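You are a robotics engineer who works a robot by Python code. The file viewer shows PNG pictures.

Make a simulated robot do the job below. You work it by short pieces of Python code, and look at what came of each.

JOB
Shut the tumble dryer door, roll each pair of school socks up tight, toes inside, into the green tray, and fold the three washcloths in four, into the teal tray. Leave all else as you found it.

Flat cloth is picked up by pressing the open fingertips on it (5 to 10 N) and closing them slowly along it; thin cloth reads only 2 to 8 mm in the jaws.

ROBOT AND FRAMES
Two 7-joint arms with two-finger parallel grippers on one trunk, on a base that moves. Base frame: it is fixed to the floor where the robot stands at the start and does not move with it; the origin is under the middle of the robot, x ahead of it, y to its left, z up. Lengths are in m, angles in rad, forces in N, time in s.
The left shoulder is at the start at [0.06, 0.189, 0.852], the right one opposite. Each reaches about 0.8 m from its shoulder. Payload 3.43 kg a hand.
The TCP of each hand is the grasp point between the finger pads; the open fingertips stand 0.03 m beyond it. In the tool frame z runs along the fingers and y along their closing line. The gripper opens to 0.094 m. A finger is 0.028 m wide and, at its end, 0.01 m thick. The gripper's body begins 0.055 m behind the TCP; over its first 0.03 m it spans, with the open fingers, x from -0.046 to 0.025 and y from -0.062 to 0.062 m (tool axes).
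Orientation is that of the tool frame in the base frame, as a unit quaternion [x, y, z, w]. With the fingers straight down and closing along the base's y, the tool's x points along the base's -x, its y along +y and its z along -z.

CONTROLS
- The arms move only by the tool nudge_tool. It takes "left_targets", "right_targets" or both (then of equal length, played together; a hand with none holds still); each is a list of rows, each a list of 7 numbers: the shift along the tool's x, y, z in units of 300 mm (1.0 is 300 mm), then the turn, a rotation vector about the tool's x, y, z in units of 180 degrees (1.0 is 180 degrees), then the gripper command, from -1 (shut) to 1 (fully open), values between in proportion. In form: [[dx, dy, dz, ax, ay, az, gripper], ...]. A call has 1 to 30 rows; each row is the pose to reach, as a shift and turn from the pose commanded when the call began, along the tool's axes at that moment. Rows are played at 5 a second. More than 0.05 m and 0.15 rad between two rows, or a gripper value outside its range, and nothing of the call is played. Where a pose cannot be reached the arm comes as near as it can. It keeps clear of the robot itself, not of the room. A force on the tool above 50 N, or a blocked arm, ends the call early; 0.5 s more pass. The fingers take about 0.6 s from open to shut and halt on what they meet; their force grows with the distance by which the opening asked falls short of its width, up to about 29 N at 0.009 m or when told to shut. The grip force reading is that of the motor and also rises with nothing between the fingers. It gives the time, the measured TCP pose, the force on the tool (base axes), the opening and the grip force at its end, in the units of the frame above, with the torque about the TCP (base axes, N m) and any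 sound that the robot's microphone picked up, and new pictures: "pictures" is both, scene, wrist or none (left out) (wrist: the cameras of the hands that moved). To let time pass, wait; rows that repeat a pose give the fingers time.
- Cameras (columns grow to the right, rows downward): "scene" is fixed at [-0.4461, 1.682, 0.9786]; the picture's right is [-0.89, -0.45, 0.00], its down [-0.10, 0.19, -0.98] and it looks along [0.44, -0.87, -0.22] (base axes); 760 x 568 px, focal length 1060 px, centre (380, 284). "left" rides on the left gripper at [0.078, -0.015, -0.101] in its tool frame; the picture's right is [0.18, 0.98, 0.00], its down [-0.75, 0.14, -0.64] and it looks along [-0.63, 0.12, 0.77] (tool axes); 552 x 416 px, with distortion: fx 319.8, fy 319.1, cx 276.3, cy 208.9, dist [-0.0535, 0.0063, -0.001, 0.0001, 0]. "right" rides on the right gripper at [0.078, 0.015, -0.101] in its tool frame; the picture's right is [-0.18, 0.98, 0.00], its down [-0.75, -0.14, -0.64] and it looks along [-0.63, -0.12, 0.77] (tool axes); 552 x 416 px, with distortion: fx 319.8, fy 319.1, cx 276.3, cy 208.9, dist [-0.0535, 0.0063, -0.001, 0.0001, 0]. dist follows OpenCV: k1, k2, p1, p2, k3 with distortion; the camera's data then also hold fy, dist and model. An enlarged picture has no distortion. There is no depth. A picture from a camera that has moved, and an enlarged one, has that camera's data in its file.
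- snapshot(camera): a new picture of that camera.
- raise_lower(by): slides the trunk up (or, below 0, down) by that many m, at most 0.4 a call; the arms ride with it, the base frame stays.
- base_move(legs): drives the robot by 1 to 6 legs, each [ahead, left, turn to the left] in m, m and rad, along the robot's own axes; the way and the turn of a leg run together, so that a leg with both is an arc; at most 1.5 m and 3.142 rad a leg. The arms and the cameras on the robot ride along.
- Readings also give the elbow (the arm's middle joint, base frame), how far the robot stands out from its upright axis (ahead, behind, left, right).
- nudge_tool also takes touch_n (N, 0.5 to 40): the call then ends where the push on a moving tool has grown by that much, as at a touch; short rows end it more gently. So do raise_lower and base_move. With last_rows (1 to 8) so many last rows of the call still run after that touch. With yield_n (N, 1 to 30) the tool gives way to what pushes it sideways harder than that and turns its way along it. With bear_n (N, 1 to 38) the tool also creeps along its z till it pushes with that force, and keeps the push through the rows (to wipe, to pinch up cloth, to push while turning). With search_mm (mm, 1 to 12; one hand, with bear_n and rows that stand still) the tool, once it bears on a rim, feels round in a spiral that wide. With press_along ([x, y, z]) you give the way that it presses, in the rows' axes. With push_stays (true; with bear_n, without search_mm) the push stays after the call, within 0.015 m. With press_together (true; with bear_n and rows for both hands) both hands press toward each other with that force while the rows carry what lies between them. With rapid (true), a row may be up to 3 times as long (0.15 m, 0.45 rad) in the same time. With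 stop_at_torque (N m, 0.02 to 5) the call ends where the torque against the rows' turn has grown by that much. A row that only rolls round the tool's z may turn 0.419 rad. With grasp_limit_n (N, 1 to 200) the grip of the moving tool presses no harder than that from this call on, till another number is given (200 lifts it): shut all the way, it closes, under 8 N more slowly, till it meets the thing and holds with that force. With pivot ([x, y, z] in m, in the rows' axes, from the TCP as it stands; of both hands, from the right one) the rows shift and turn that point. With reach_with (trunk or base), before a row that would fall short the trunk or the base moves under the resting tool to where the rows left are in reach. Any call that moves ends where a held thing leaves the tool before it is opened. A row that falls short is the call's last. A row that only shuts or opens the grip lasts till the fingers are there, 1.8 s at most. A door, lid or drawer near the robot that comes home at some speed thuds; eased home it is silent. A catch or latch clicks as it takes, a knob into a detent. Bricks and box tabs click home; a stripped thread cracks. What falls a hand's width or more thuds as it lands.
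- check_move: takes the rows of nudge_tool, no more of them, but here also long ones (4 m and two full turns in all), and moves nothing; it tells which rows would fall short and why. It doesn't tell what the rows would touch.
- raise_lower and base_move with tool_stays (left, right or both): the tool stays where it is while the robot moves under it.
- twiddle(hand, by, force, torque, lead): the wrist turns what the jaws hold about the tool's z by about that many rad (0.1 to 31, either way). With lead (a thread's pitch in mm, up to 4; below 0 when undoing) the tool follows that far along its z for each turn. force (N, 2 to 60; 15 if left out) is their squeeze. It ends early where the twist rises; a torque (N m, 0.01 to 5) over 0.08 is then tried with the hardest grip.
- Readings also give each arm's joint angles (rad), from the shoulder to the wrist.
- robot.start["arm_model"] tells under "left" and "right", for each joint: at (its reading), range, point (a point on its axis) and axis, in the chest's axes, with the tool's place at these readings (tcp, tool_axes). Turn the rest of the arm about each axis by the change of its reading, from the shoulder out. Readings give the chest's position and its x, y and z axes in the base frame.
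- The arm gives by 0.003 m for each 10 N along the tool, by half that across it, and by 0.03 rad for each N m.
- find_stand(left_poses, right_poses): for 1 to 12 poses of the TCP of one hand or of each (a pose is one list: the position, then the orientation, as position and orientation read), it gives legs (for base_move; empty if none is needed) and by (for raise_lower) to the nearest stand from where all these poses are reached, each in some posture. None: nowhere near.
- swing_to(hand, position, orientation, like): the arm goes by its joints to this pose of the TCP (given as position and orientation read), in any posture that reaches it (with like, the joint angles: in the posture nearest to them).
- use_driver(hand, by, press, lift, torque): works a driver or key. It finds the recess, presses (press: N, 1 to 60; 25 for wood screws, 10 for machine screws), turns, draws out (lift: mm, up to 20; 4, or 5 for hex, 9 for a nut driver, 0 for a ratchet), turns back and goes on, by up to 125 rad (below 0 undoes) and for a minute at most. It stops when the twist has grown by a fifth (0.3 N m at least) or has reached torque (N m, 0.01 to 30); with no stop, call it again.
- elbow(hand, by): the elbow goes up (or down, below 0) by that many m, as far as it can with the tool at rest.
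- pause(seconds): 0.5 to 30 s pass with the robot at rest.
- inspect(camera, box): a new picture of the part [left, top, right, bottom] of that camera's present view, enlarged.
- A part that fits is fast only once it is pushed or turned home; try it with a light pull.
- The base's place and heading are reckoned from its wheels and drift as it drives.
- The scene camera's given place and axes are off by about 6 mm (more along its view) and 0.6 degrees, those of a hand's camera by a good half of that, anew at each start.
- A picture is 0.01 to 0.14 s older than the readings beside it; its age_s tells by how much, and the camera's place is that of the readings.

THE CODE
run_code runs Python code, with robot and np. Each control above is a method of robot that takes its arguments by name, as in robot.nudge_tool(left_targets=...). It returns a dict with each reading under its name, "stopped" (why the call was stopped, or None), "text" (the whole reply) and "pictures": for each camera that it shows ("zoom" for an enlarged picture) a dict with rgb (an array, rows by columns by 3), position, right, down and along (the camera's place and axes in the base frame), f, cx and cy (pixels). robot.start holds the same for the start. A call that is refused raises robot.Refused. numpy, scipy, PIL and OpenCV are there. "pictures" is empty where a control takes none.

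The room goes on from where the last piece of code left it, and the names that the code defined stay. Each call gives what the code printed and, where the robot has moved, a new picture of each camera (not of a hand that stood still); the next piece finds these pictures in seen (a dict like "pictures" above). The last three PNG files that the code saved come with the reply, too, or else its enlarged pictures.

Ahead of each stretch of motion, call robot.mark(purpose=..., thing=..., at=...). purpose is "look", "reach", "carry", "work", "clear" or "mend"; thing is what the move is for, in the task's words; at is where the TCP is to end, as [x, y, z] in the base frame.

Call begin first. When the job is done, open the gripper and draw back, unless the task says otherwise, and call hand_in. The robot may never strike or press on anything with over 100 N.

Request:
begin()

```text
The code runs in /workdir/runs/start0.
time: 0.0
left_position: [0.4694, 0.1824, 0.6083]
left_orientation: [-0.001, 1.0, -0.001, -0.004]
left_force: [0.0, 0.0, 0.0]
left_wrist_torque: [0.0, 0.0, 0.0]
left_width: 0.0939
left_grip_force: 0.0
left_joint angles: [-0.014, 0.651, 0.353, 1.634, 0.003, 0.51, 0.014]
left_elbow: [0.309, 0.185, 1.035]
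right_position: [0.3138, -0.1613, 0.5771]
right_orientation: [0.0, 1.0, 0.0, 0.002]
right_force: [0.0, 0.0, 0.0]
right_wrist_torque: [0.0, 0.0, 0.0]
right_width: 0.0939
right_grip_force: 0.0
right_joint angles: [-0.108, 0.401, 0.611, 2.117, -0.01, 0.007, 0.117]
right_elbow: [0.2741, -0.1662, 1.0531]
trunk travel left (down, up): [-0.424, 0.566]
robot x, y, heading: [0.0004, -0.0019, -0.0]
stands out: [0.52, 0.26, 0.26, 0.27]
chest position: [0.0014, 0.0001, 0.852]
chest axes: [[1.0, 0.0, -0.0017], [0.0, 1.0, -0.0001], [0.0017, 0.0001, 1.0]]
at 0 s; pictures: scene, right, left
```

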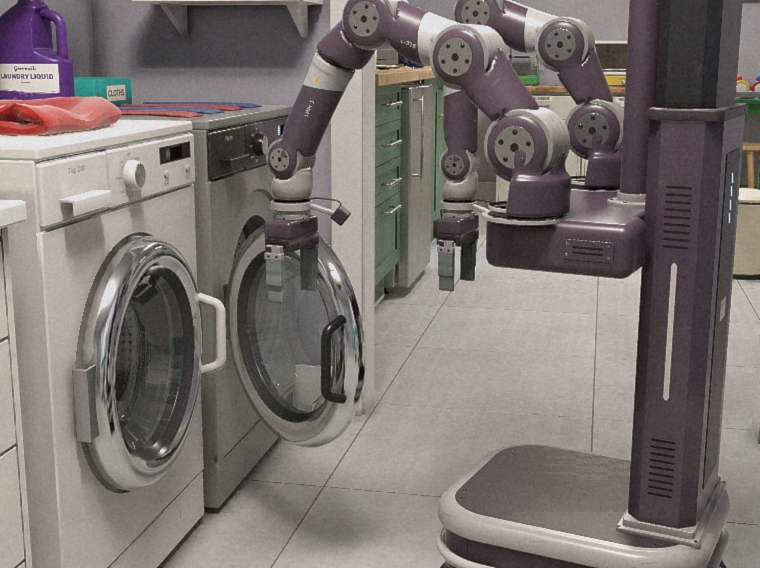

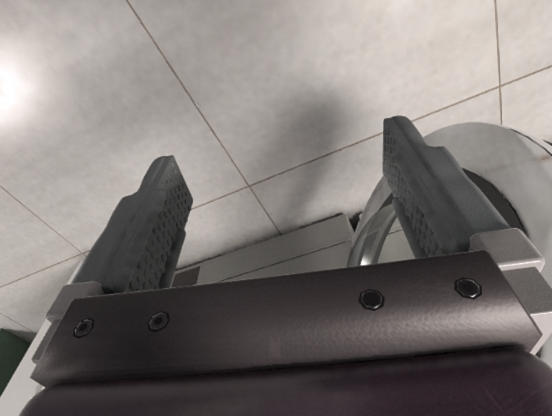

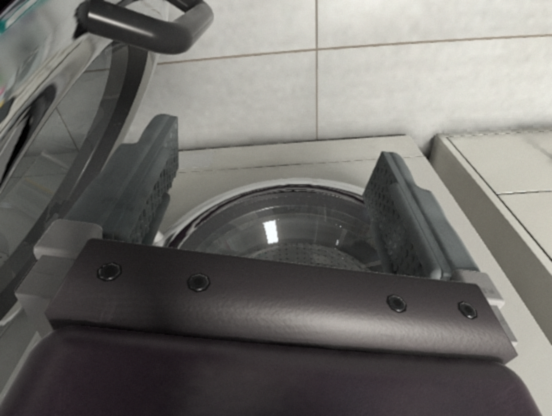

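```python
import json
s=robot.start
print(s.keys())
for k,v in s['pictures'].items():
    print(k,{a:(b if a!='rgb' else b.shape) for a,b in v.items()})
print(s['arm_model'])
r=robot.inspect(camera='scene',box=[0,0,300,224])
r=robot.inspect(camera='scene',box=[170,180,450,470])
r=robot.inspect(camera='scene',box=[80,60,300,180])
print(r['text'])
```

```text
dict_keys(['stopped', 'text', 'time', 'left_position', 'left_orientation', 'left_force', 'left_wrist_torque', 'left_width', 'left_grip_force', 'left_joint angles', 'left_elbow', 'right_position', 'right_orientation', 'right_force', 'right_wrist_torque', 'right_width', 'right_grip_force', 'right_joint angles', 'right_elbow', 'trunk travel left (down, up)', 'robot x, y, heading', 'stands out', 'chest position', 'chest axes', 'pictures', 'arm_model'])
scene {'position': array([-0.4461,  1.682 ,  0.9786]), 'right': array([-0.8915, -0.453 ,  0.    ]), 'down': array([-0.0985,  0.1938, -0.9761]), 'along': array([ 0.4422, -0.8702, -0.2174]), 'f': 1059.9, 'cx': 380.0, 'cy': 284.0, 'age_s': 0.066, 'rgb': (568, 760, 3)}
right {'position': array([ 0.2349, -0.1458,  0.6776]), 'right': array([0.1831, 0.9831, 0.0023]), 'down': array([ 0.7522, -0.1416,  0.6436]), 'along': array([ 0.6331, -0.1161, -0.7654]), 'f': 319.8, 'cx': 276.3, 'cy': 208.9, 'fy': 319.1, 'dist': array([-0.0535,  0.0063, -0.001 ,  0.0001,  0.    ]), 'model': 'radial', 'age_s': 0.027, 'rgb': (416, 552, 3)}
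left {'position': array([0.3926, 0.1675, 0.711 ]), 'right': array([-0.1865,  0.9824,  0.0013]), 'down': array([0.7589, 0.1432, 0.6352]), 'along': array([ 0.6239,  0.1194, -0.7723]), 'f': 319.8, 'cx': 276.3, 'cy': 208.9, 'fy': 319.1, 'dist': array([-0.0535,  0.0063, -0.001 ,  0.0001,  0.    ]), 'model': 'radial', 'age_s': 0.045, 'rgb': (416, 552, 3)}
{'left': {'at': [-0.01466, 0.65066, 0.35291, 1.63398, 0.00349, 0.50981, 0.01361], 'range': [[-2.25147, 2.25147], [-0.31416, 2.70526], [-0.45379, 1.65806], [0.03491, 2.56563], [-2.86234, 2.86234], [-2.00713, 0.95993], [-3.00197, 3.00197]], 'point': [[0.0587, 0.1888, -0.0995], [0.0585, 0.1888, 0.0005], [0.1545, 0.1873, 0.127], [0.3069, 0.1851, 0.1833], [0.3791, 0.184, 0.1244], [0.4682, 0.1827, -0.0365], [0.4679, 0.1826, -0.1065]], 'axis': [[-0.0017, -0.0001, 1.0], [0.0147, 0.9999, 0.0001], [0.0147, 0.9999, 0.0001], [0.0147, 0.9999, 0.0001], [-0.4843, 0.007, 0.8749], [0.0117, 0.9999, -0.0016], [0.0042, 0.0015, 1.0]], 'slides': [False, False, False, False, False, False, False], 'tcp': [0.4674, 0.1824, -0.2415], 'tool_axes': [[-1.0, -0.002, 0.0042], [-0.002, 1.0, -0.0015], [-0.0042, -0.0015, -1.0]]}, 'right': {'at': [-0.10804, 0.4023, 0.61069, 2.11691, -0.00977, 0.00628, 0.11711], 'range': [[-2.25147, 2.25147], [-0.31416, 2.70526], [-0.45379, 1.65806], [0.03491, 2.56563], [-2.86234, 2.86234], [-2.00713, 0.95993], [-3.00197, 3.00197]], 'point': [[0.0587, -0.1889, -0.0995], [0.0585, -0.1889, 0.0005], [0.1201, -0.1822, 0.1467], [0.2721, -0.1657, 0.2016], [0.3078, -0.1619, 0.1155], [0.3102, -0.1616, -0.0684], [0.3107, -0.1616, -0.1384]], 'axis': [[0.0017, 0.0001, -1.0], [-0.1079, 0.9942, -0.0001], [-0.1079, 0.9942, -0.0001], [-0.1079, 0.9942, -0.0001], [0.0135, 0.0014, -0.9999], [-0.1175, 0.9931, -0.0002], [0.0072, 0.0006, -1.0]], 'slides':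 [False, False, False, False, False, False, False], 'tcp': [0.3117, -0.1615, -0.2734], 'tool_axes': [[-1.0, -0.0007, -0.0072], [-0.0007, 1.0, 0.0006], [0.0072, 0.0006, -1.0]]}}
3.45 times; it has an f, cx and cy of its own
at 0 s; pictures: 002_zoom.png, 003_zoom.png, 004_zoom.png
```

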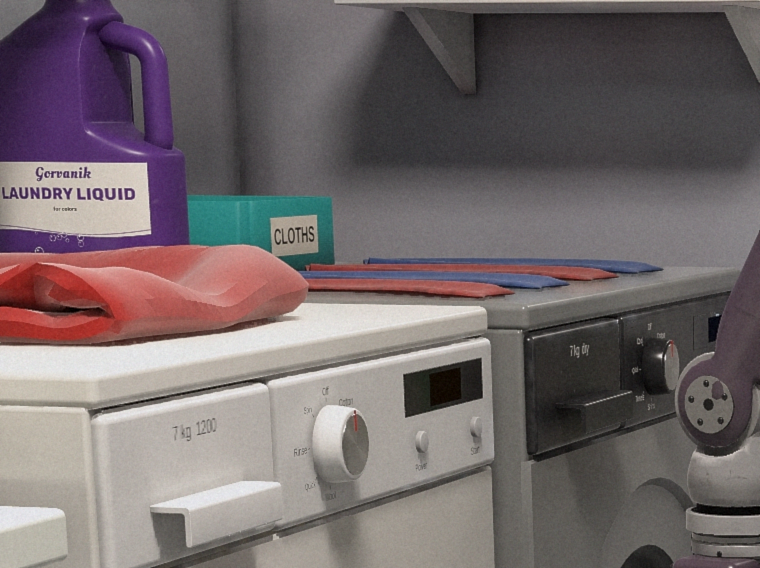

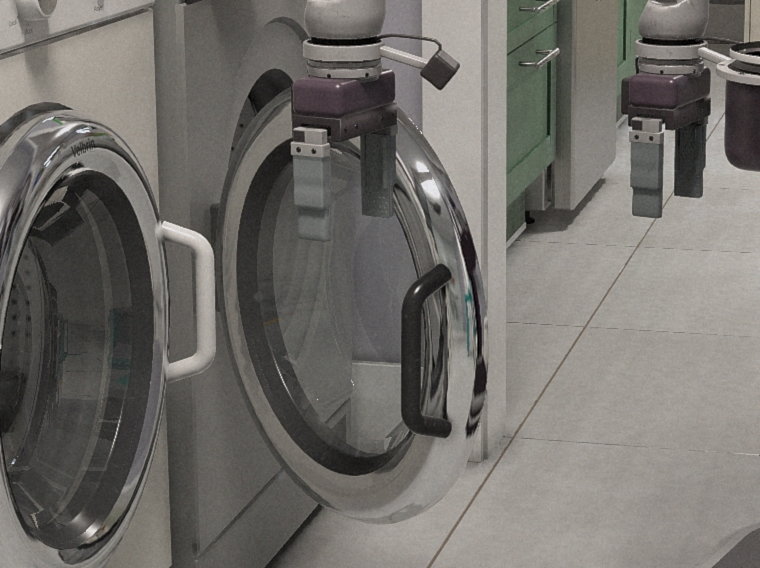

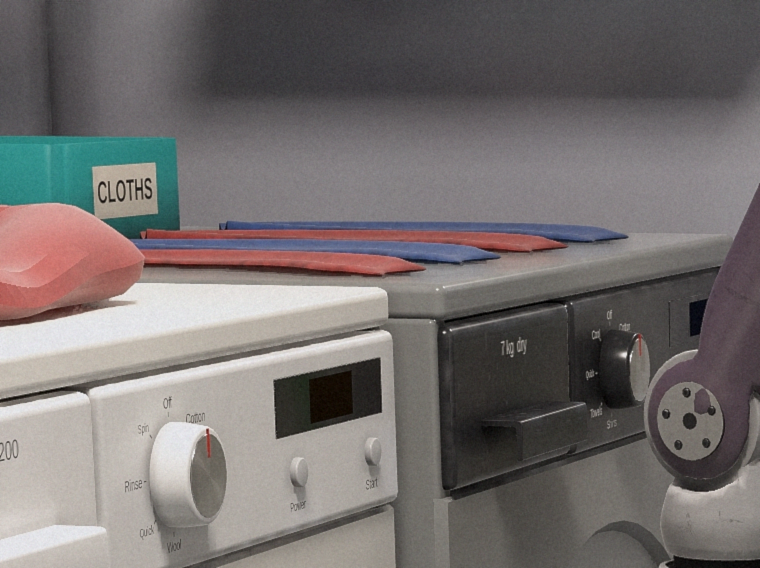

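```python
import cv2
from PIL import Image
from scipy.spatial.transform import Rotation as R, Slerp
np.set_printoptions(precision=4,suppress=True,linewidth=160)
def ray(p,u,v):
    if 'dist' in p and p.get('dist') is not None:
        K=np.array([[p['f'],0,p['cx']],[0,p.get('fy',p['f']),p['cy']],[0,0,1.]])
        x,y=cv2.undistortPoints(np.array([[[u,v]]],float),K,np.array(p['dist'],float))[0,0]
    else:
        x=(u-p['cx'])/p['f']; y=(v-p['cy'])/p.get('fy',p['f'])
    d=np.array(p['right'])*x+np.array(p['down'])*y+np.array(p['along'])
    return np.array(p['position']),d/np.linalg.norm(d)
def hit(p,u,v,z,ax=2):
    o,d=ray(p,u,v); return o+d*(z-o[ax])/d[ax]
def proj(p,P):
    P=np.atleast_2d(np.array(P,float))-p['position']
    c=np.stack([P@p['right'],P@p['down'],P@p['along']],1)
    x=c[:,0]/c[:,2];y=c[:,1]/c[:,2]
    if 'dist' in p and p.get('dist') is not None:
        k1,k2,p1,p2,k3=p['dist'];r2=x*x+y*y
        f=1+k1*r2+k2*r2*r2+k3*r2**3
        x,y=x*f+2*p1*x*y+p2*(r2+2*x*x),y*f+p1*(r2+2*y*y)+2*p2*x*y
    return np.stack([x*p['f']+p['cx'],y*p.get('fy',p['f'])+p['cy']],1)
def tri(*obs):
    A=np.zeros((3,3));b=np.zeros(3)
    rs=[ray(*o) for o in obs]
    for o,d in rs:
        M=np.eye(3)-np.outer(d,d);A+=M;b+=M@o
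    X=np.linalg.solve(A,b)
    return X,[float(np.linalg.norm(np.cross(X-o,d))) for o,d in rs]
S0=s['pictures']['scene'];L0=s['pictures']['left'];R0=s['pictures']['right']
def up(p,name,k=2,box=None):
    im=Image.fromarray(p['rgb'].astype(np.uint8))
    if box: im=im.crop(box)
    im.resize((int(im.width*k),int(im.height*k)),Image.LANCZOS).save(name)
print('dryer bottom',hit(S0,218,513,0),hit(S0,280,438,0))
print('washer bottom',hit(S0,203,516,0),hit(S0,160,566,0))
print('wall',hit(S0,372,415,0))
print('L', hit(L0,413,136,0),hit(L0,180,150,0),hit(L0,438,134,0),hit(L0,550,128,0))
print('R', hit(R0,345,213,0),hit(R0,180,270,0),hit(R0,360,212,0))
up(L0,'a.png',2.2);up(R0,'b.png',2.2);up(S0,'c.png',2)
```

```text
dryer bottom [ 0.827  -0.0524  0.    ] [ 0.9487 -0.4955  0.    ]
washer bottom [ 0.8468 -0.0255  0.    ] [0.7867 0.1957 0.    ]
wall [ 0.8183 -0.7579  0.    ]
L [ 0.6774  0.5633 -0.    ] [0.8233 0.0039 0.    ] [0.6602 0.622  0.    ] [0.5877 0.8935 0.    ]
R [ 0.8459 -0.0618  0.    ] [ 0.9979 -0.612   0.    ] [ 0.8501 -0.0201  0.    ]
at 0 s; pictures: a.png, b.png, c.png
```

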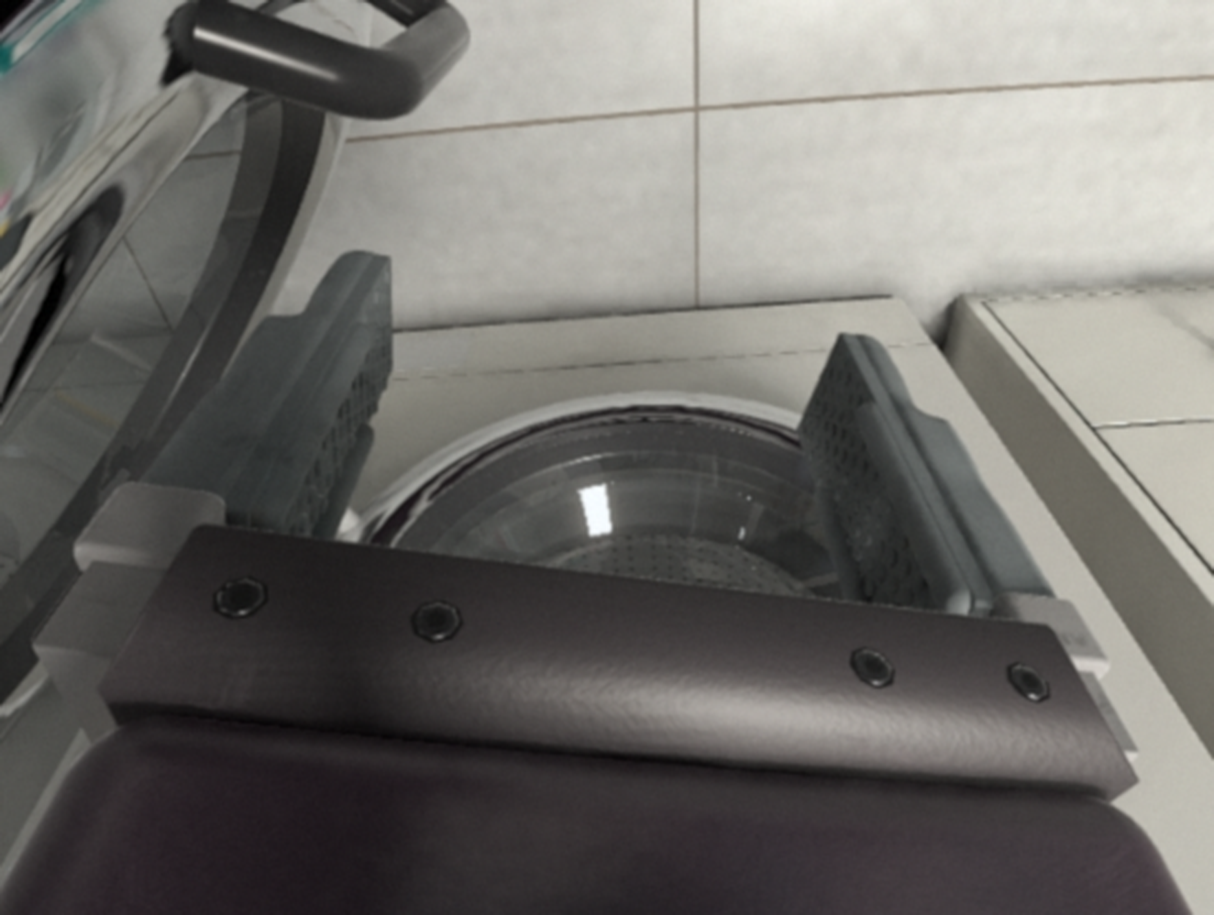

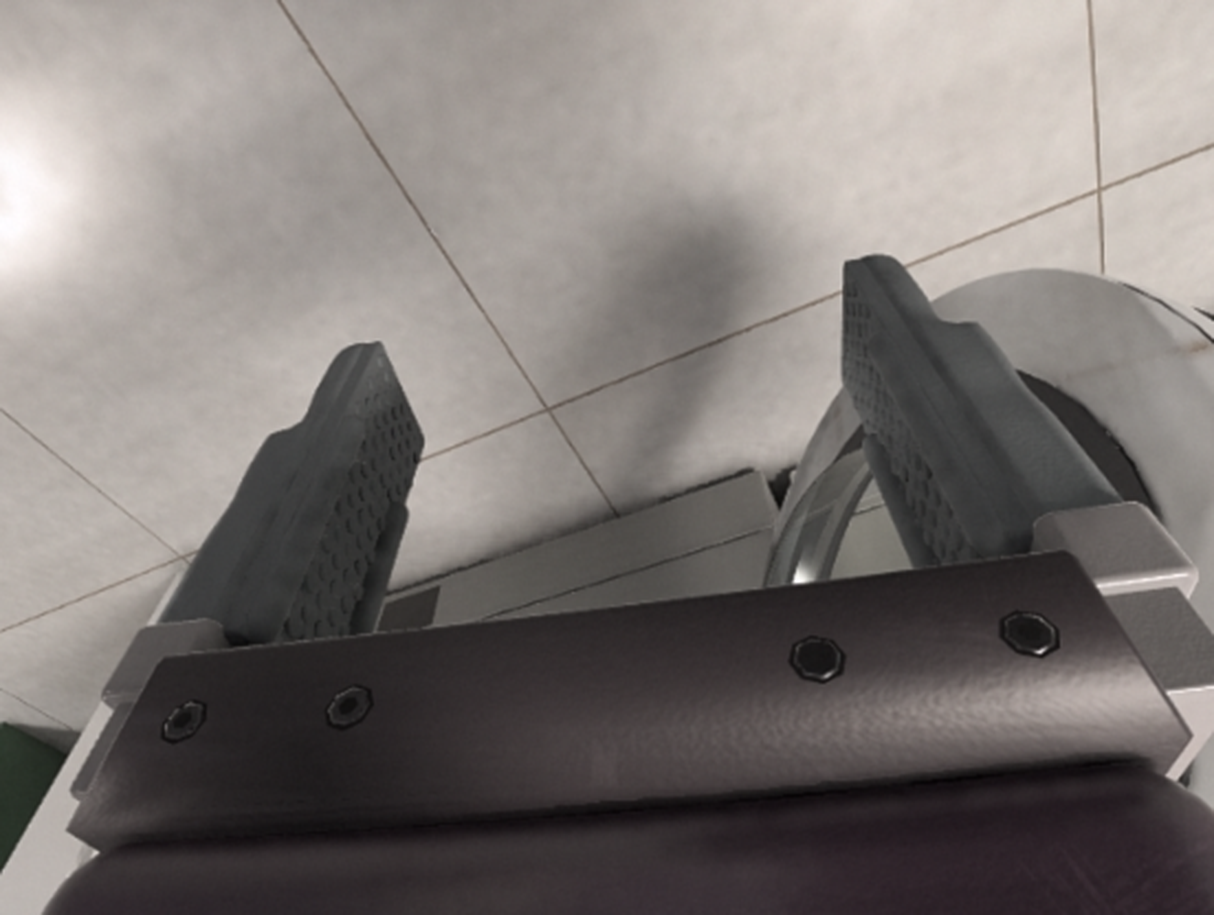

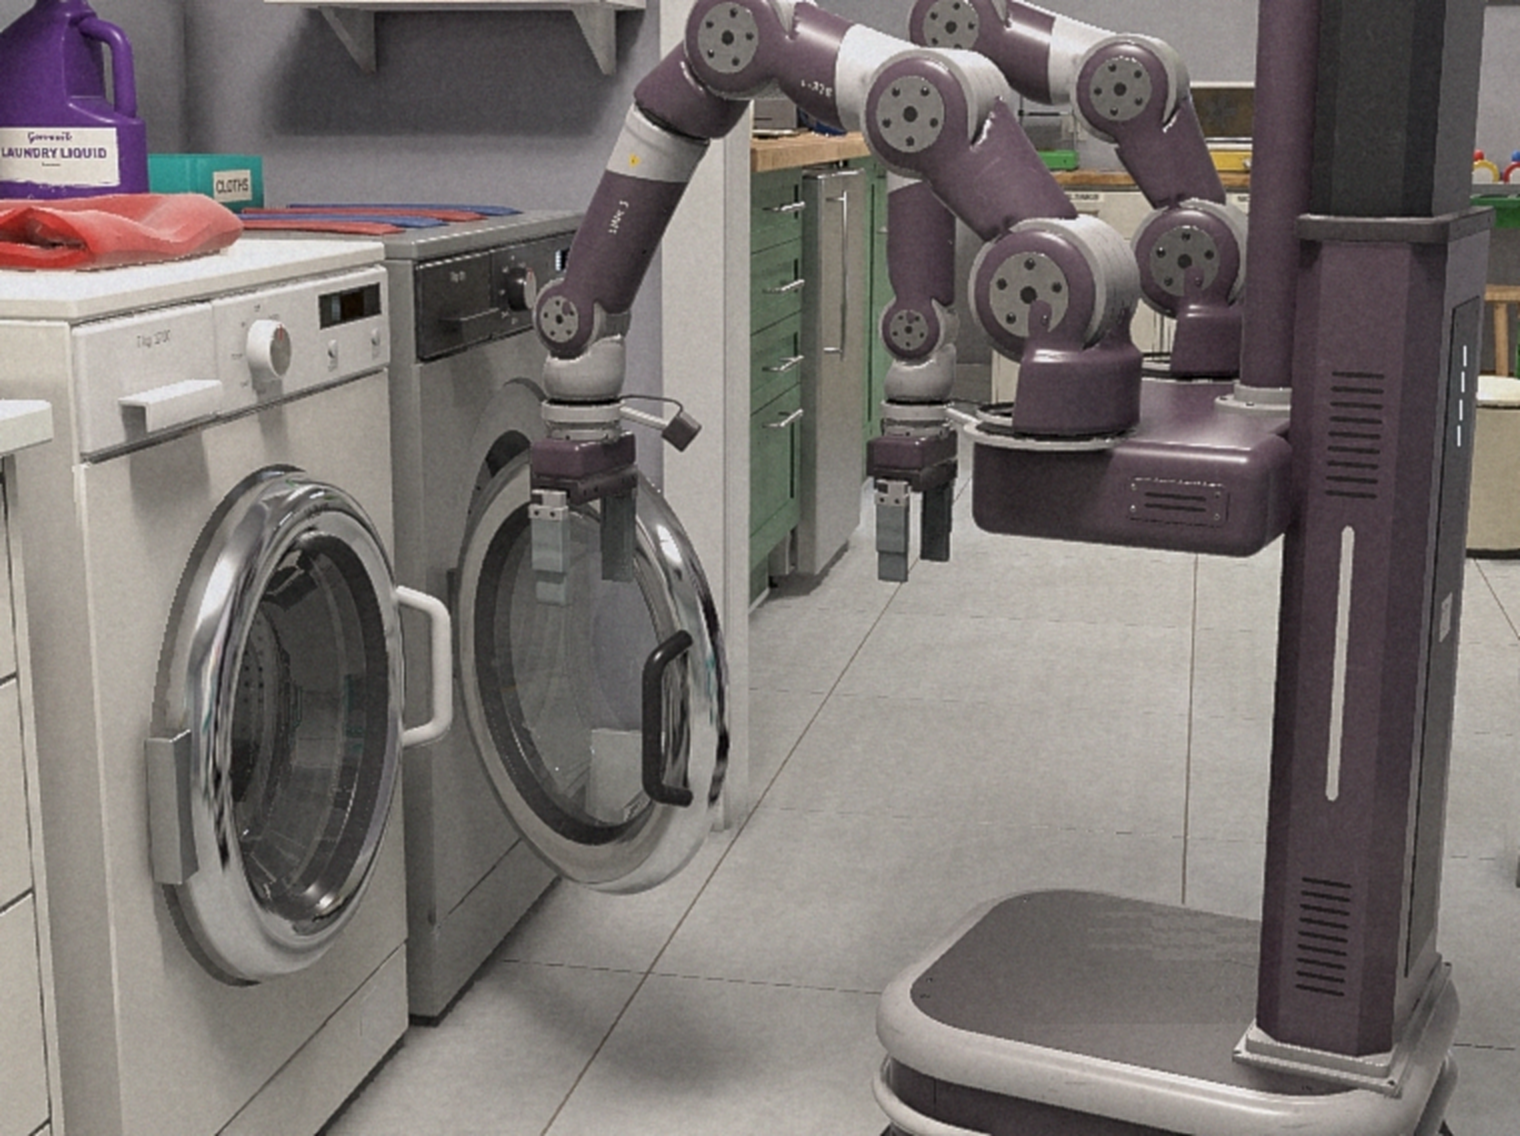

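```python
print('handle top attach',tri((S0,341,319),(L0,85,12)))
print('handle top corner',tri((S0,326,334),(L0,182,38)))
print('handle bottom corner',tri((S0,326,394),(L0,204,14)))
# room frame
A=hit(L0,413,136,0);B=hit(R0,180,270,0)
t=(A-B);t/=np.linalg.norm(t);n=np.array([t[1],-t[0],0]);print(t,n,np.degrees(np.arctan2(n[1],n[0])))
# floor joints direction
for p,a,b in [(L0,(160,63),(550,35)),(L0,(316,0),(317,138)),(R0,(0,287),(551,66)),(R0,(126,0),(281,234)),(S0,(272,567),(448,292))]:
    d=hit(p,*a,0)-hit(p,*b,0);print(np.degrees(np.arctan2(d[1],d[0])))
th=np.radians(15.0);n=np.array([np.cos(th),np.sin(th),0]);t=np.array([-np.sin(th),np.cos(th),0])
def room(P): P=np.array(P);return np.array([P@n,P@t,P[2]])
def unroom(a,b,z): return n*a+t*b+np.array([0,0,z])
def hitn(p,u,v,a):
    o,d=ray(p,u,v);return o+d*(a-o@n)/(d@n)
for q in [hit(S0,218,513,0),hit(S0,280,438,0),hit(S0,203,516,0),A,B,hit(R0,345,213,0),hit(L0,438,134,0),hit(S0,372,415,0)]: print(room(q))
for nm,(u,v) in dict(washTopR=(192,121),washTopL=(36,152),dryTopL=(208,119),dryTopR=(291,106),washHingeTop=(82,369),washHingeBot=(85,441),dryHinge=(226,287),washDoorTop=(140,233),washDoorBot=(122,492)).items():
    print(nm,room(hitn(S0,u,v,0.795)))
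robot.inspect(camera='scene',box=[200,200,380,460]);robot.inspect(camera='left',box=[0,0,240,180]);robot.inspect(camera='right',box=[320,80,552,300])
```

```text
handle top attach (array([0.4433, 0.0697, 0.505 ]), [0.007441560308557822, 0.007441560308557774])
handle top corner (array([0.4498, 0.1188, 0.4874]), [0.004456213357765596, 0.004456213357765542])
handle bottom corner (array([0.4531, 0.1134, 0.3748]), [0.005418934208889893, 0.005418934208889827])
[-0.263   0.9648 -0.    ] [0.9648 0.263  0.    ] 15.249849910497911
-74.78426619758585
-164.53072191870766
-74.87381809216406
-164.76851571037042
105.27234642846143
[ 0.7852 -0.2647  0.    ]
[ 0.7881 -0.7241  0.    ]
[ 0.8114 -0.2438  0.    ]
[ 0.8001  0.3688 -0.    ]
[ 0.8055 -0.8494  0.    ]
[ 0.8011 -0.2786  0.    ]
[0.7987 0.43   0.    ]
[ 0.5942 -0.9439  0.    ]
washTopR [ 0.795  -0.2262  0.8395]
washTopL [0.795  0.3634 0.8343]
dryTopL [ 0.795  -0.3123  0.8379]
dryTopR [ 0.795  -0.8986  0.8336]
washHingeTop [0.795  0.2708 0.4848]
washHingeBot [0.795  0.276  0.3665]
dryHinge [ 0.795  -0.3845  0.4725]
washDoorTop [0.795  0.0342 0.662 ]
washDoorBot [0.795  0.1582 0.2289]
at 0 s; pictures: 005_zoom.png, 006_zoom.png, 007_zoom.png
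```

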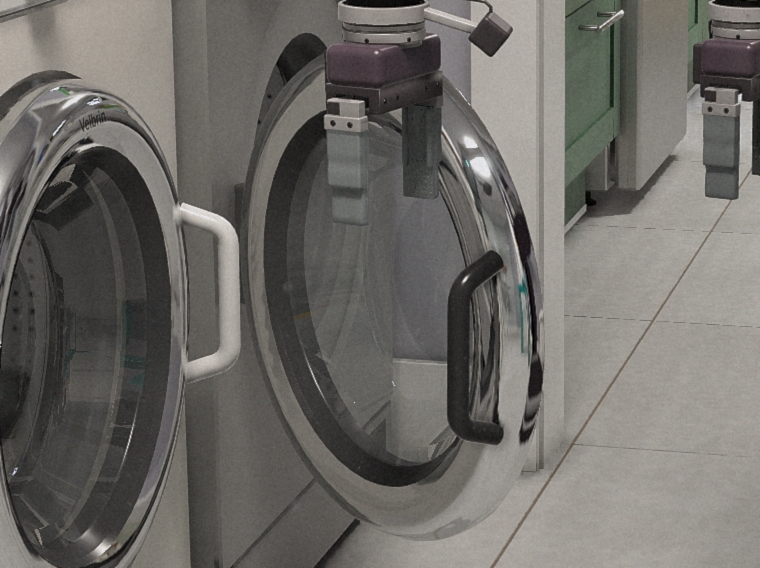

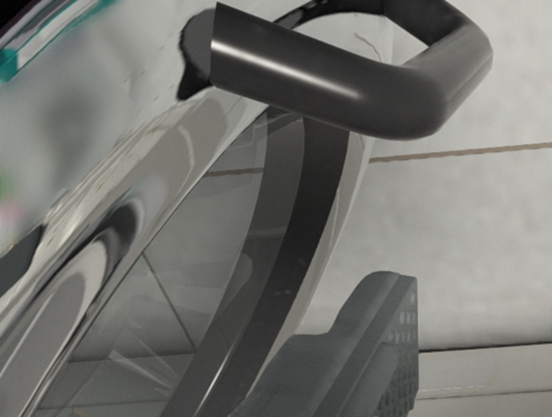

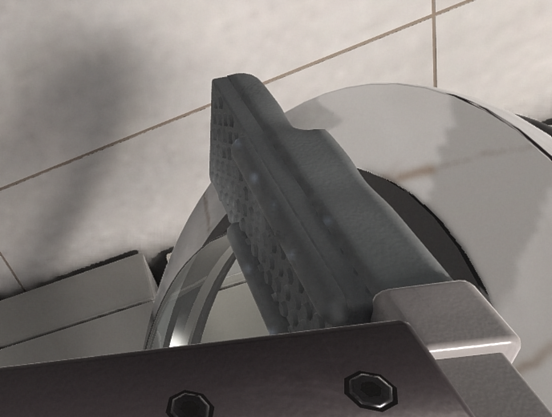

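```python
from PIL import ImageDraw
from scipy.optimize import least_squares
th=np.radians(15.25);n=np.array([np.cos(th),np.sin(th),0]);t=np.array([-np.sin(th),np.cos(th),0]);ez=np.array([0,0,1.])
Z=robot.inspect(camera='scene',box=[60,200,380,500])['pictures']['zoom']
def overlay(p,curves,name,k=1.5):
    im=Image.fromarray(p['rgb'].astype(np.uint8)).resize((int(p['rgb'].shape[1]*k),int(p['rgb'].shape[0]*k)),Image.LANCZOS);d=ImageDraw.Draw(im)
    cols=['red','lime','cyan','yellow','magenta']
    for i,c in enumerate(curves):
        c=np.atleast_2d(c);ok=(c-p['position'])@p['along']>0.02
        for u,v in proj(p,c[ok])*k: d.ellipse([u-1.5,v-1.5,u+1.5,v+1.5],fill=cols[i%5])
    im.save(name)
H=np.array([0.78,-0.345])
def doorpt(theta,r,off,z,H=None):
    H=globals()['H'] if H is None else H
    d=np.array([-np.sin(theta),-np.cos(theta)]);m=np.array([-np.cos(theta),np.sin(theta)])
    q=H+d*r+m*off;return unroom(q[0],q[1],z)
def ring(theta,rad,off,z0=0.435,rc=0.235,H=None): return np.array([doorpt(theta,rc+rad*np.cos(a),off,z0+rad*np.sin(a),H) for a in np.linspace(0,2*np.pi,90)])
T=np.radians(128)
cv=[ring(T,0.225,0.0),ring(T,0.185,0.04),ring(0,0.225,0,H=np.array([0.78,0.305])),ring(0,0.185,0.04,H=np.array([0.78,0.305]))]
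overlay(Z,cv,'a.png');overlay(L0,cv,'b.png',2);overlay(R0,cv,'c.png',2)
```

```text
at 0 s; pictures: a.png, b.png, c.png
```

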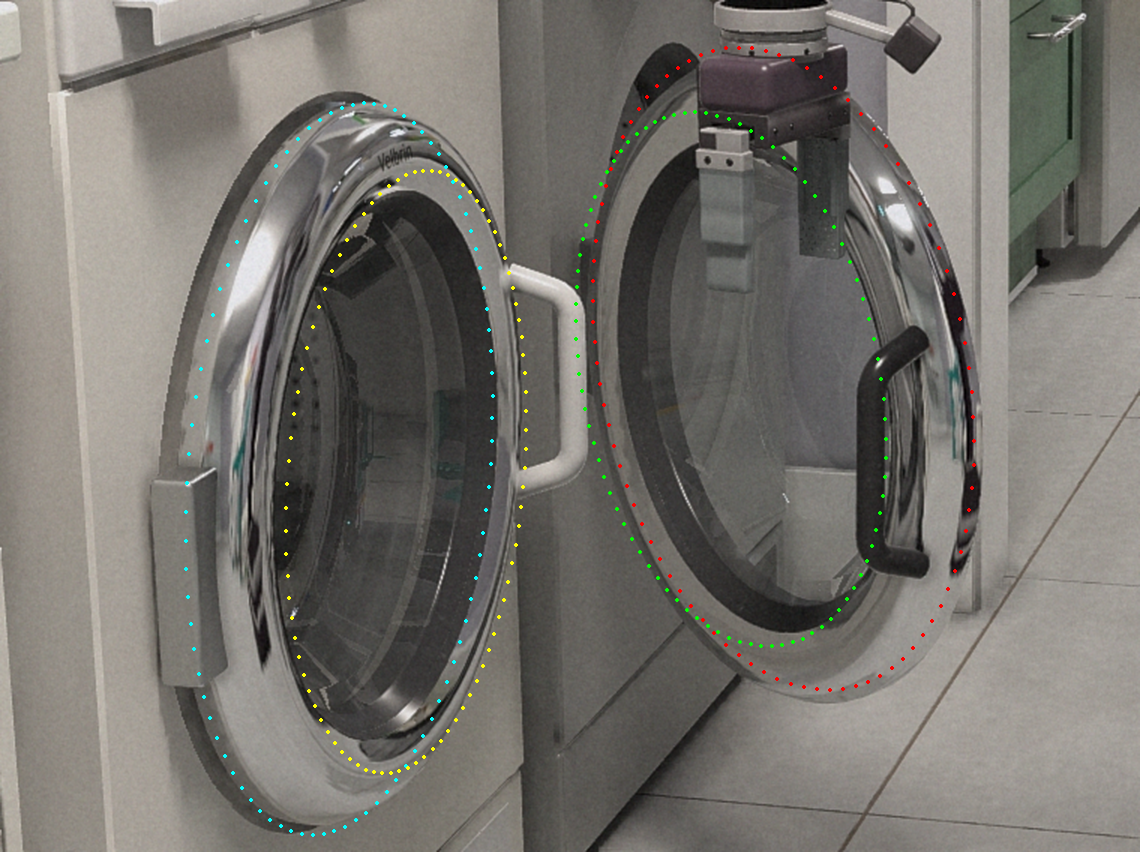

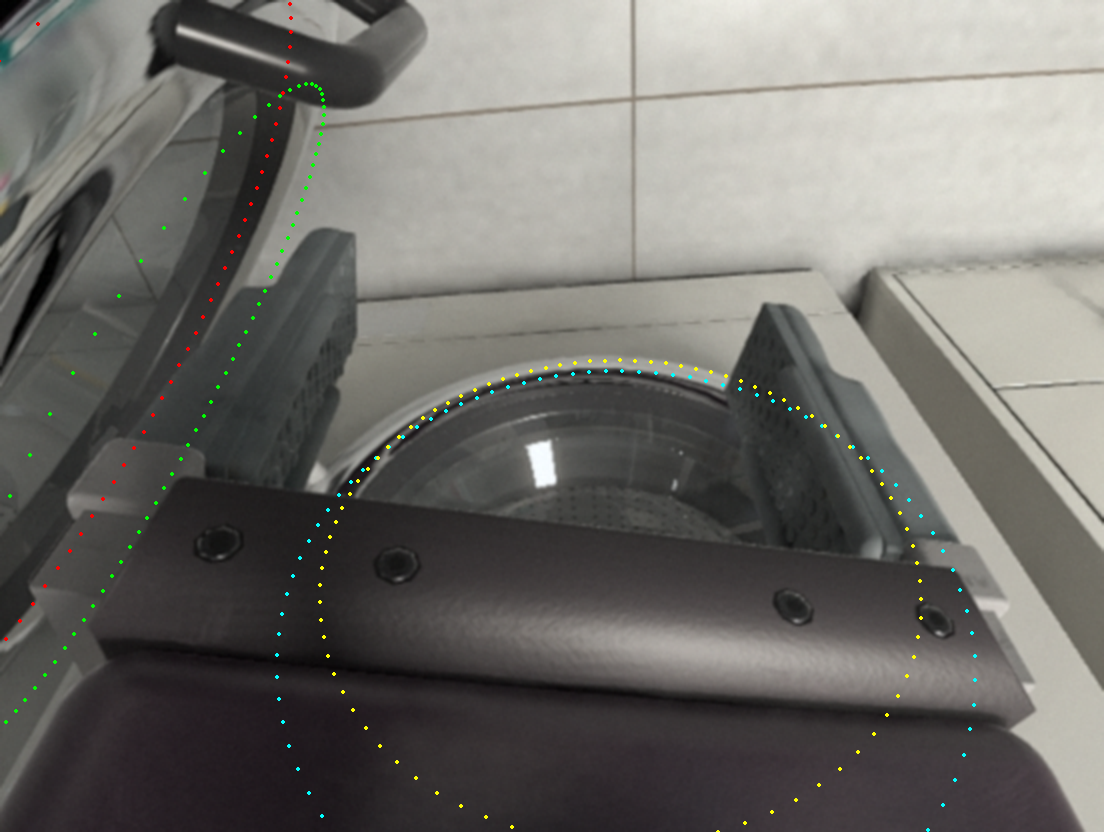

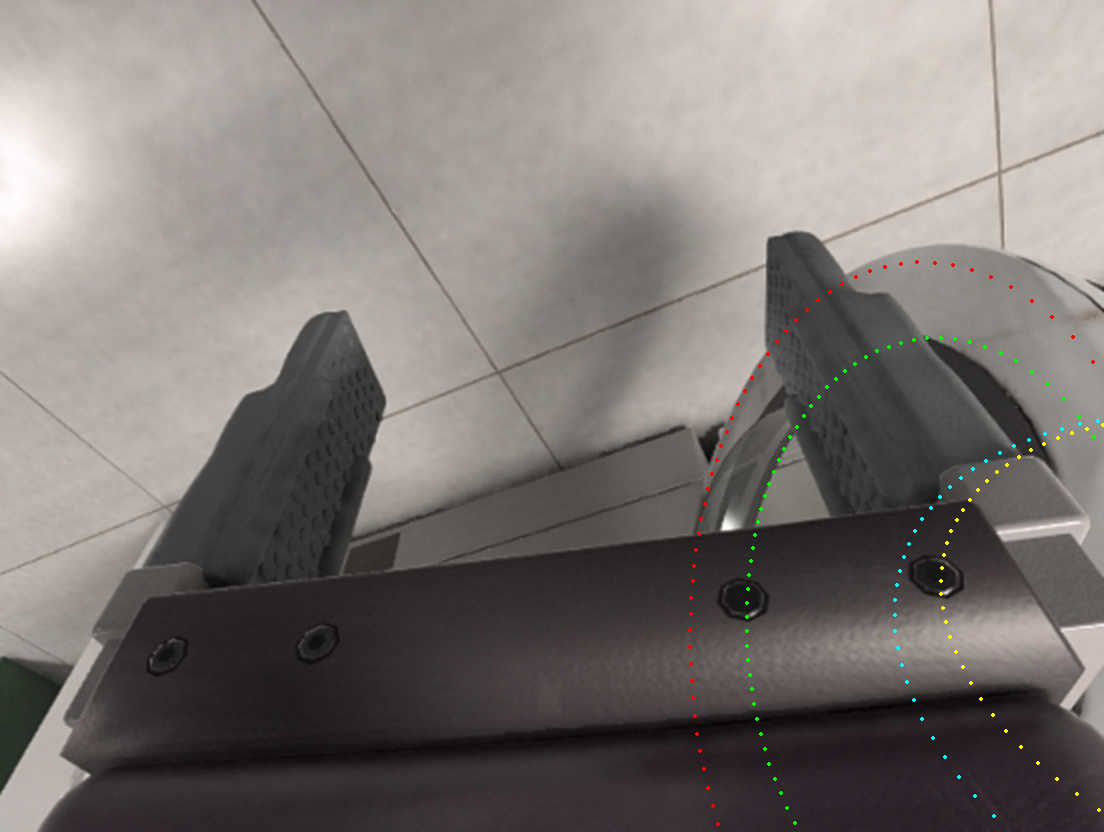

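```python
from scipy.interpolate import CubicSpline, PchipInterpolator
from scipy.spatial.transform import RotationSpline
H=np.array([0.775,-0.338])
st=dict(robot.start)   # last readings
cmd={h:[np.array(st[h+'_position']),R.from_quat(st[h+'_orientation']),1.0] for h in('left','right')}
DOWN=R.from_quat([0,1,0,0])
def ori(yaw=0,pitch=0,spin=0,roll=0):
    """yaw: room degrees of the direction toward which the fingers tilt by pitch; spin: extra turn (ccw from above) about the fingers"""
    return R.from_euler('z',np.radians(yaw)+th)*R.from_euler('x',np.radians(roll))*R.from_euler('y',-np.radians(pitch))*R.from_euler('z',np.radians(spin))*DOWN
def g_of(w): return float(np.clip(w/0.094*2-1,-1,1))
def sync(r,hands=('left','right')):
    for h in hands:
        cmd[h][0]=np.array(r[h+'_position']);cmd[h][1]=R.from_quat(r[h+'_orientation'])
def rows_of(h,poses):
    p0,r0,_=cmd[h];out=[]
    for p,r,g in poses:
        out.append([*(r0.inv().apply(np.array(p)-p0)/0.3),*((r0.inv()*r).as_rotvec()/np.pi),float(np.clip(g,-1,1))])
    return [[float(x) for x in o] for o in out]
def path(h,wps,v=0.2,w=0.6,n=None,start=None,ease=True):
    """smooth path through waypoints (p,rot,g), resampled into rows"""
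    W=[tuple(start or cmd[h])]+list(wps)
    P=np.array([x[0] for x in W],float);G=np.array([x[2] for x in W],float)
    d=[max(np.linalg.norm(P[i+1]-P[i])/v,(W[i][1].inv()*W[i+1][1]).magnitude()/w,1e-3) for i in range(len(W)-1)]
    T=np.r_[0,np.cumsum(d)]
    fp=PchipInterpolator(T,P);fr=Slerp(T,R.concatenate([x[1] for x in W]))
    N=n or max(1,int(np.ceil(T[-1]/0.2*(1.15 if ease else 1))))
    while True:
        u=np.arange(1,N+1)/N
        if ease and N>3: u=u-0.5*np.sin(2*np.pi*u)/(2*np.pi)*0.6
        tt=np.clip(u*T[-1],0,T[-1]);PP=fp(tt);RR=fr(tt)
        dp=np.linalg.norm(np.diff(np.vstack([P[0],PP]),axis=0),axis=1).max()
        RA=R.concatenate([W[0][1],RR]);dr=(RA[:-1].inv()*RA[1:]).magnitude().max()
        if (dp<0.049 and dr<0.146): break
        N+=1
    return [(PP[i],RR[i],float(np.interp(tt[i],T,G))) for i in range(N)]
def show(r):
    o=f"t={r['time']:.1f} stopped={r['stopped']}"
    for h in('left','right'):
        o+=f"\n {h}: room{room(r[h+'_position'])} F{np.array(r[h+'_force'])} w={r[h+'_width']} gf={r[h+'_grip_force']} q{np.round(r[h+'_joint angles'],2)}"
    print(o)
    ex=[l for l in r['text'].split('\n') if not l.startswith(('time','left_','right_','trunk','robot x','stands','chest','at '))]
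    if ex: print(' |',' | '.join(ex))
def play(left=None,right=None,quiet=False,**kw):
    global st
    L={h:list(x) for h,x in(('left',left),('right',right)) if x}
    N=max(len(x) for x in L.values())
    for h in L: L[h]+= [L[h][-1]]*(N-len(L[h]))
    k=int(np.ceil(N/30));sz=int(np.ceil(N/k))
    for i in range(0,N,sz):
        a={h+'_targets':rows_of(h,L[h][i:i+sz]) for h in L}
        r=robot.nudge_tool(**a,**kw);st=r
        for h in L:
            last=L[h][i:i+sz][-1];cmd[h][2]=last[2]
            if r['stopped'] or kw.get('bear_n') or kw.get('yield_n') or np.linalg.norm(np.array(r[h+'_position'])-last[0])>0.012: sync(r,[h])
            else: cmd[h][0]=np.array(last[0]);cmd[h][1]=last[1]
        if r['stopped']: break
    if not quiet: show(r)
    return r
def chk(left=None,right=None):
    L={h:list(x) for h,x in(('left',left),('right',right)) if x}
    N=max(len(x) for x in L.values())
    for h in L: L[h]+= [L[h][-1]]*(N-len(L[h]))
    idx=np.unique(np.linspace(0,N-1,min(N,30)).round().astype(int))
    r=robot.check_move(**{h+'_targets':rows_of(h,[L[h][i] for i in idx]) for h in L});print(r['text'])
def mark(p,thing,at): robot.mark(purpose=p,thing=thing,at=[float(x) for x in at])
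def push_pose(deg,gap=0.0,r=0.375,z=0.555):
    T=np.radians(deg)
    tip=doorpt(T,r,0.035+gap,z)
    yaw=np.interp(deg,[0,65,100,130],[-18,-58,-75,-85]);pit=np.interp(deg,[0,65,130],[55,42,22])
    o=ori(yaw,pit,spin=np.interp(deg,[0,65,130],[0,0,35]))
    return (tip-o.apply([0,0,0.03]),o,-1)
pl=path('left',[push_pose(130,0.035)],v=0.15)
arc=path('left',[push_pose(d) for d in range(130,60,-5)],v=0.13,start=pl[-1])
pr=path('right',[(np.array([0.27,-0.40,0.78]),ori(-30,25),1)],v=0.2)
print(len(pl),len(arc),len(pr),room(pl[-1][0]),room(cmd['left'][0]))
chk(left=pl+arc,right=pr)
```

```text
7 21 10 [ 0.5317 -0.0321  0.5828] [0.5008 0.0525 0.6083]
every row is in reach
at 0 s; pictures: scene
```

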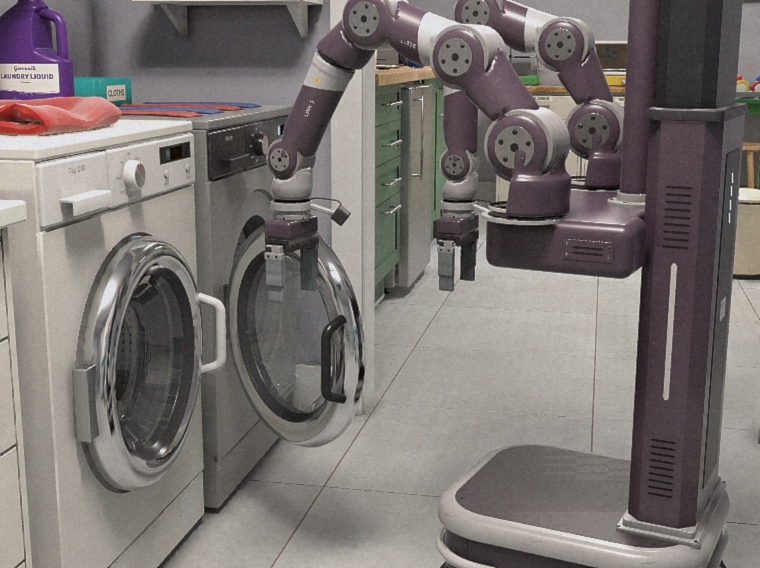

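```python
pl=path('left',[push_pose(130,0.02)],v=0.15,n=10)
mark('reach','tumble dryer door',pl[-1][0])
r=play(left=pl,right=pr)
robot.inspect(camera='scene',box=[200,180,420,460]);
```

```text
t=3.6 stopped=None
 left: room[ 0.5209 -0.0429  0.5833] F[ 0.  -0.1  0. ] w=0.0 gf=22.9 q[-0.05  0.7   0.52  1.4   0.8   0.5  -1.27]
 right: room[ 0.1548 -0.4575  0.78  ] F[-0.7  0.4 -0.6] w=0.0939 gf=0.1 q[ 0.99  0.01  0.02  2.49 -2.35 -0.41  1.71]
 | left joints allow a turn about the tool's z of: [1.92, -4.363] | right joints allow a turn about the tool's z of: [1.222, -4.887]
at 4 s; pictures: scene, right, left, 012_zoom.png
```

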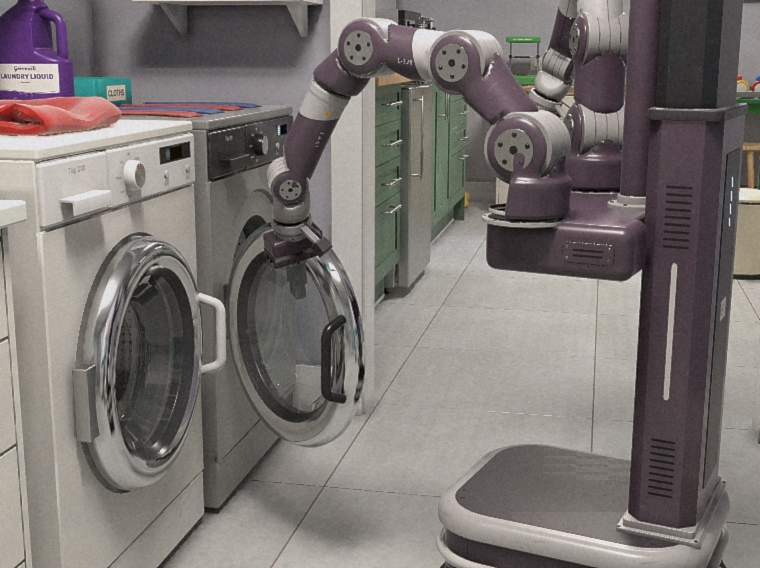

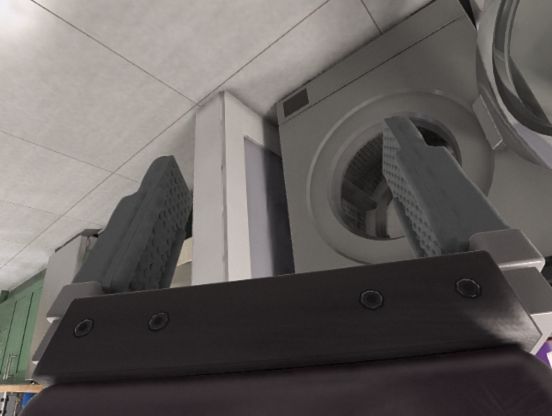

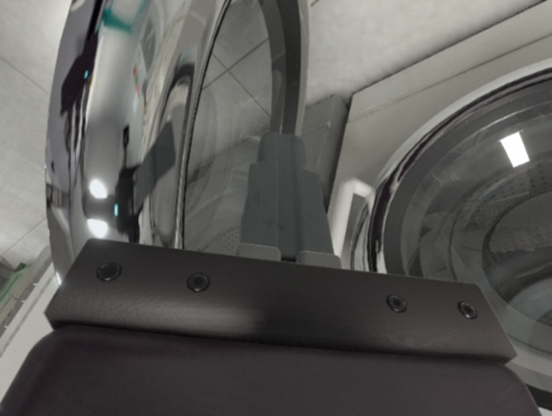

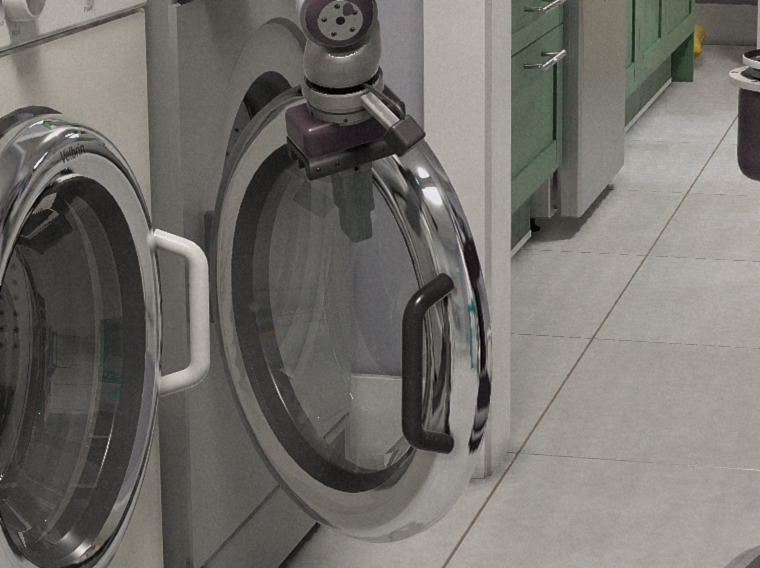

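```python
S1,L1,R1=seen['scene'],seen['left'],seen['right']
T=np.radians(130)
cv=[ring(T,0.225,0.0,0.43,0.245),ring(T,0.165,0.03,0.43,0.245),ring(0,0.225,-0.02,0.43,0.245),np.array([unroom(H[0],H[1],z) for z in np.linspace(0.37,0.49,10)]),np.array([unroom(0.795,b,0) for b in np.linspace(-0.88,0.37,40)])]
overlay(L1,cv,'a.png',2);overlay(R1,cv,'b.png',2)
z=robot.inspect(camera='right',box=[290,80,520,255])['pictures']['zoom'];up(z,'c.png',1.6)
```

```text
at 4 s; pictures: a.png, b.png, c.png
```

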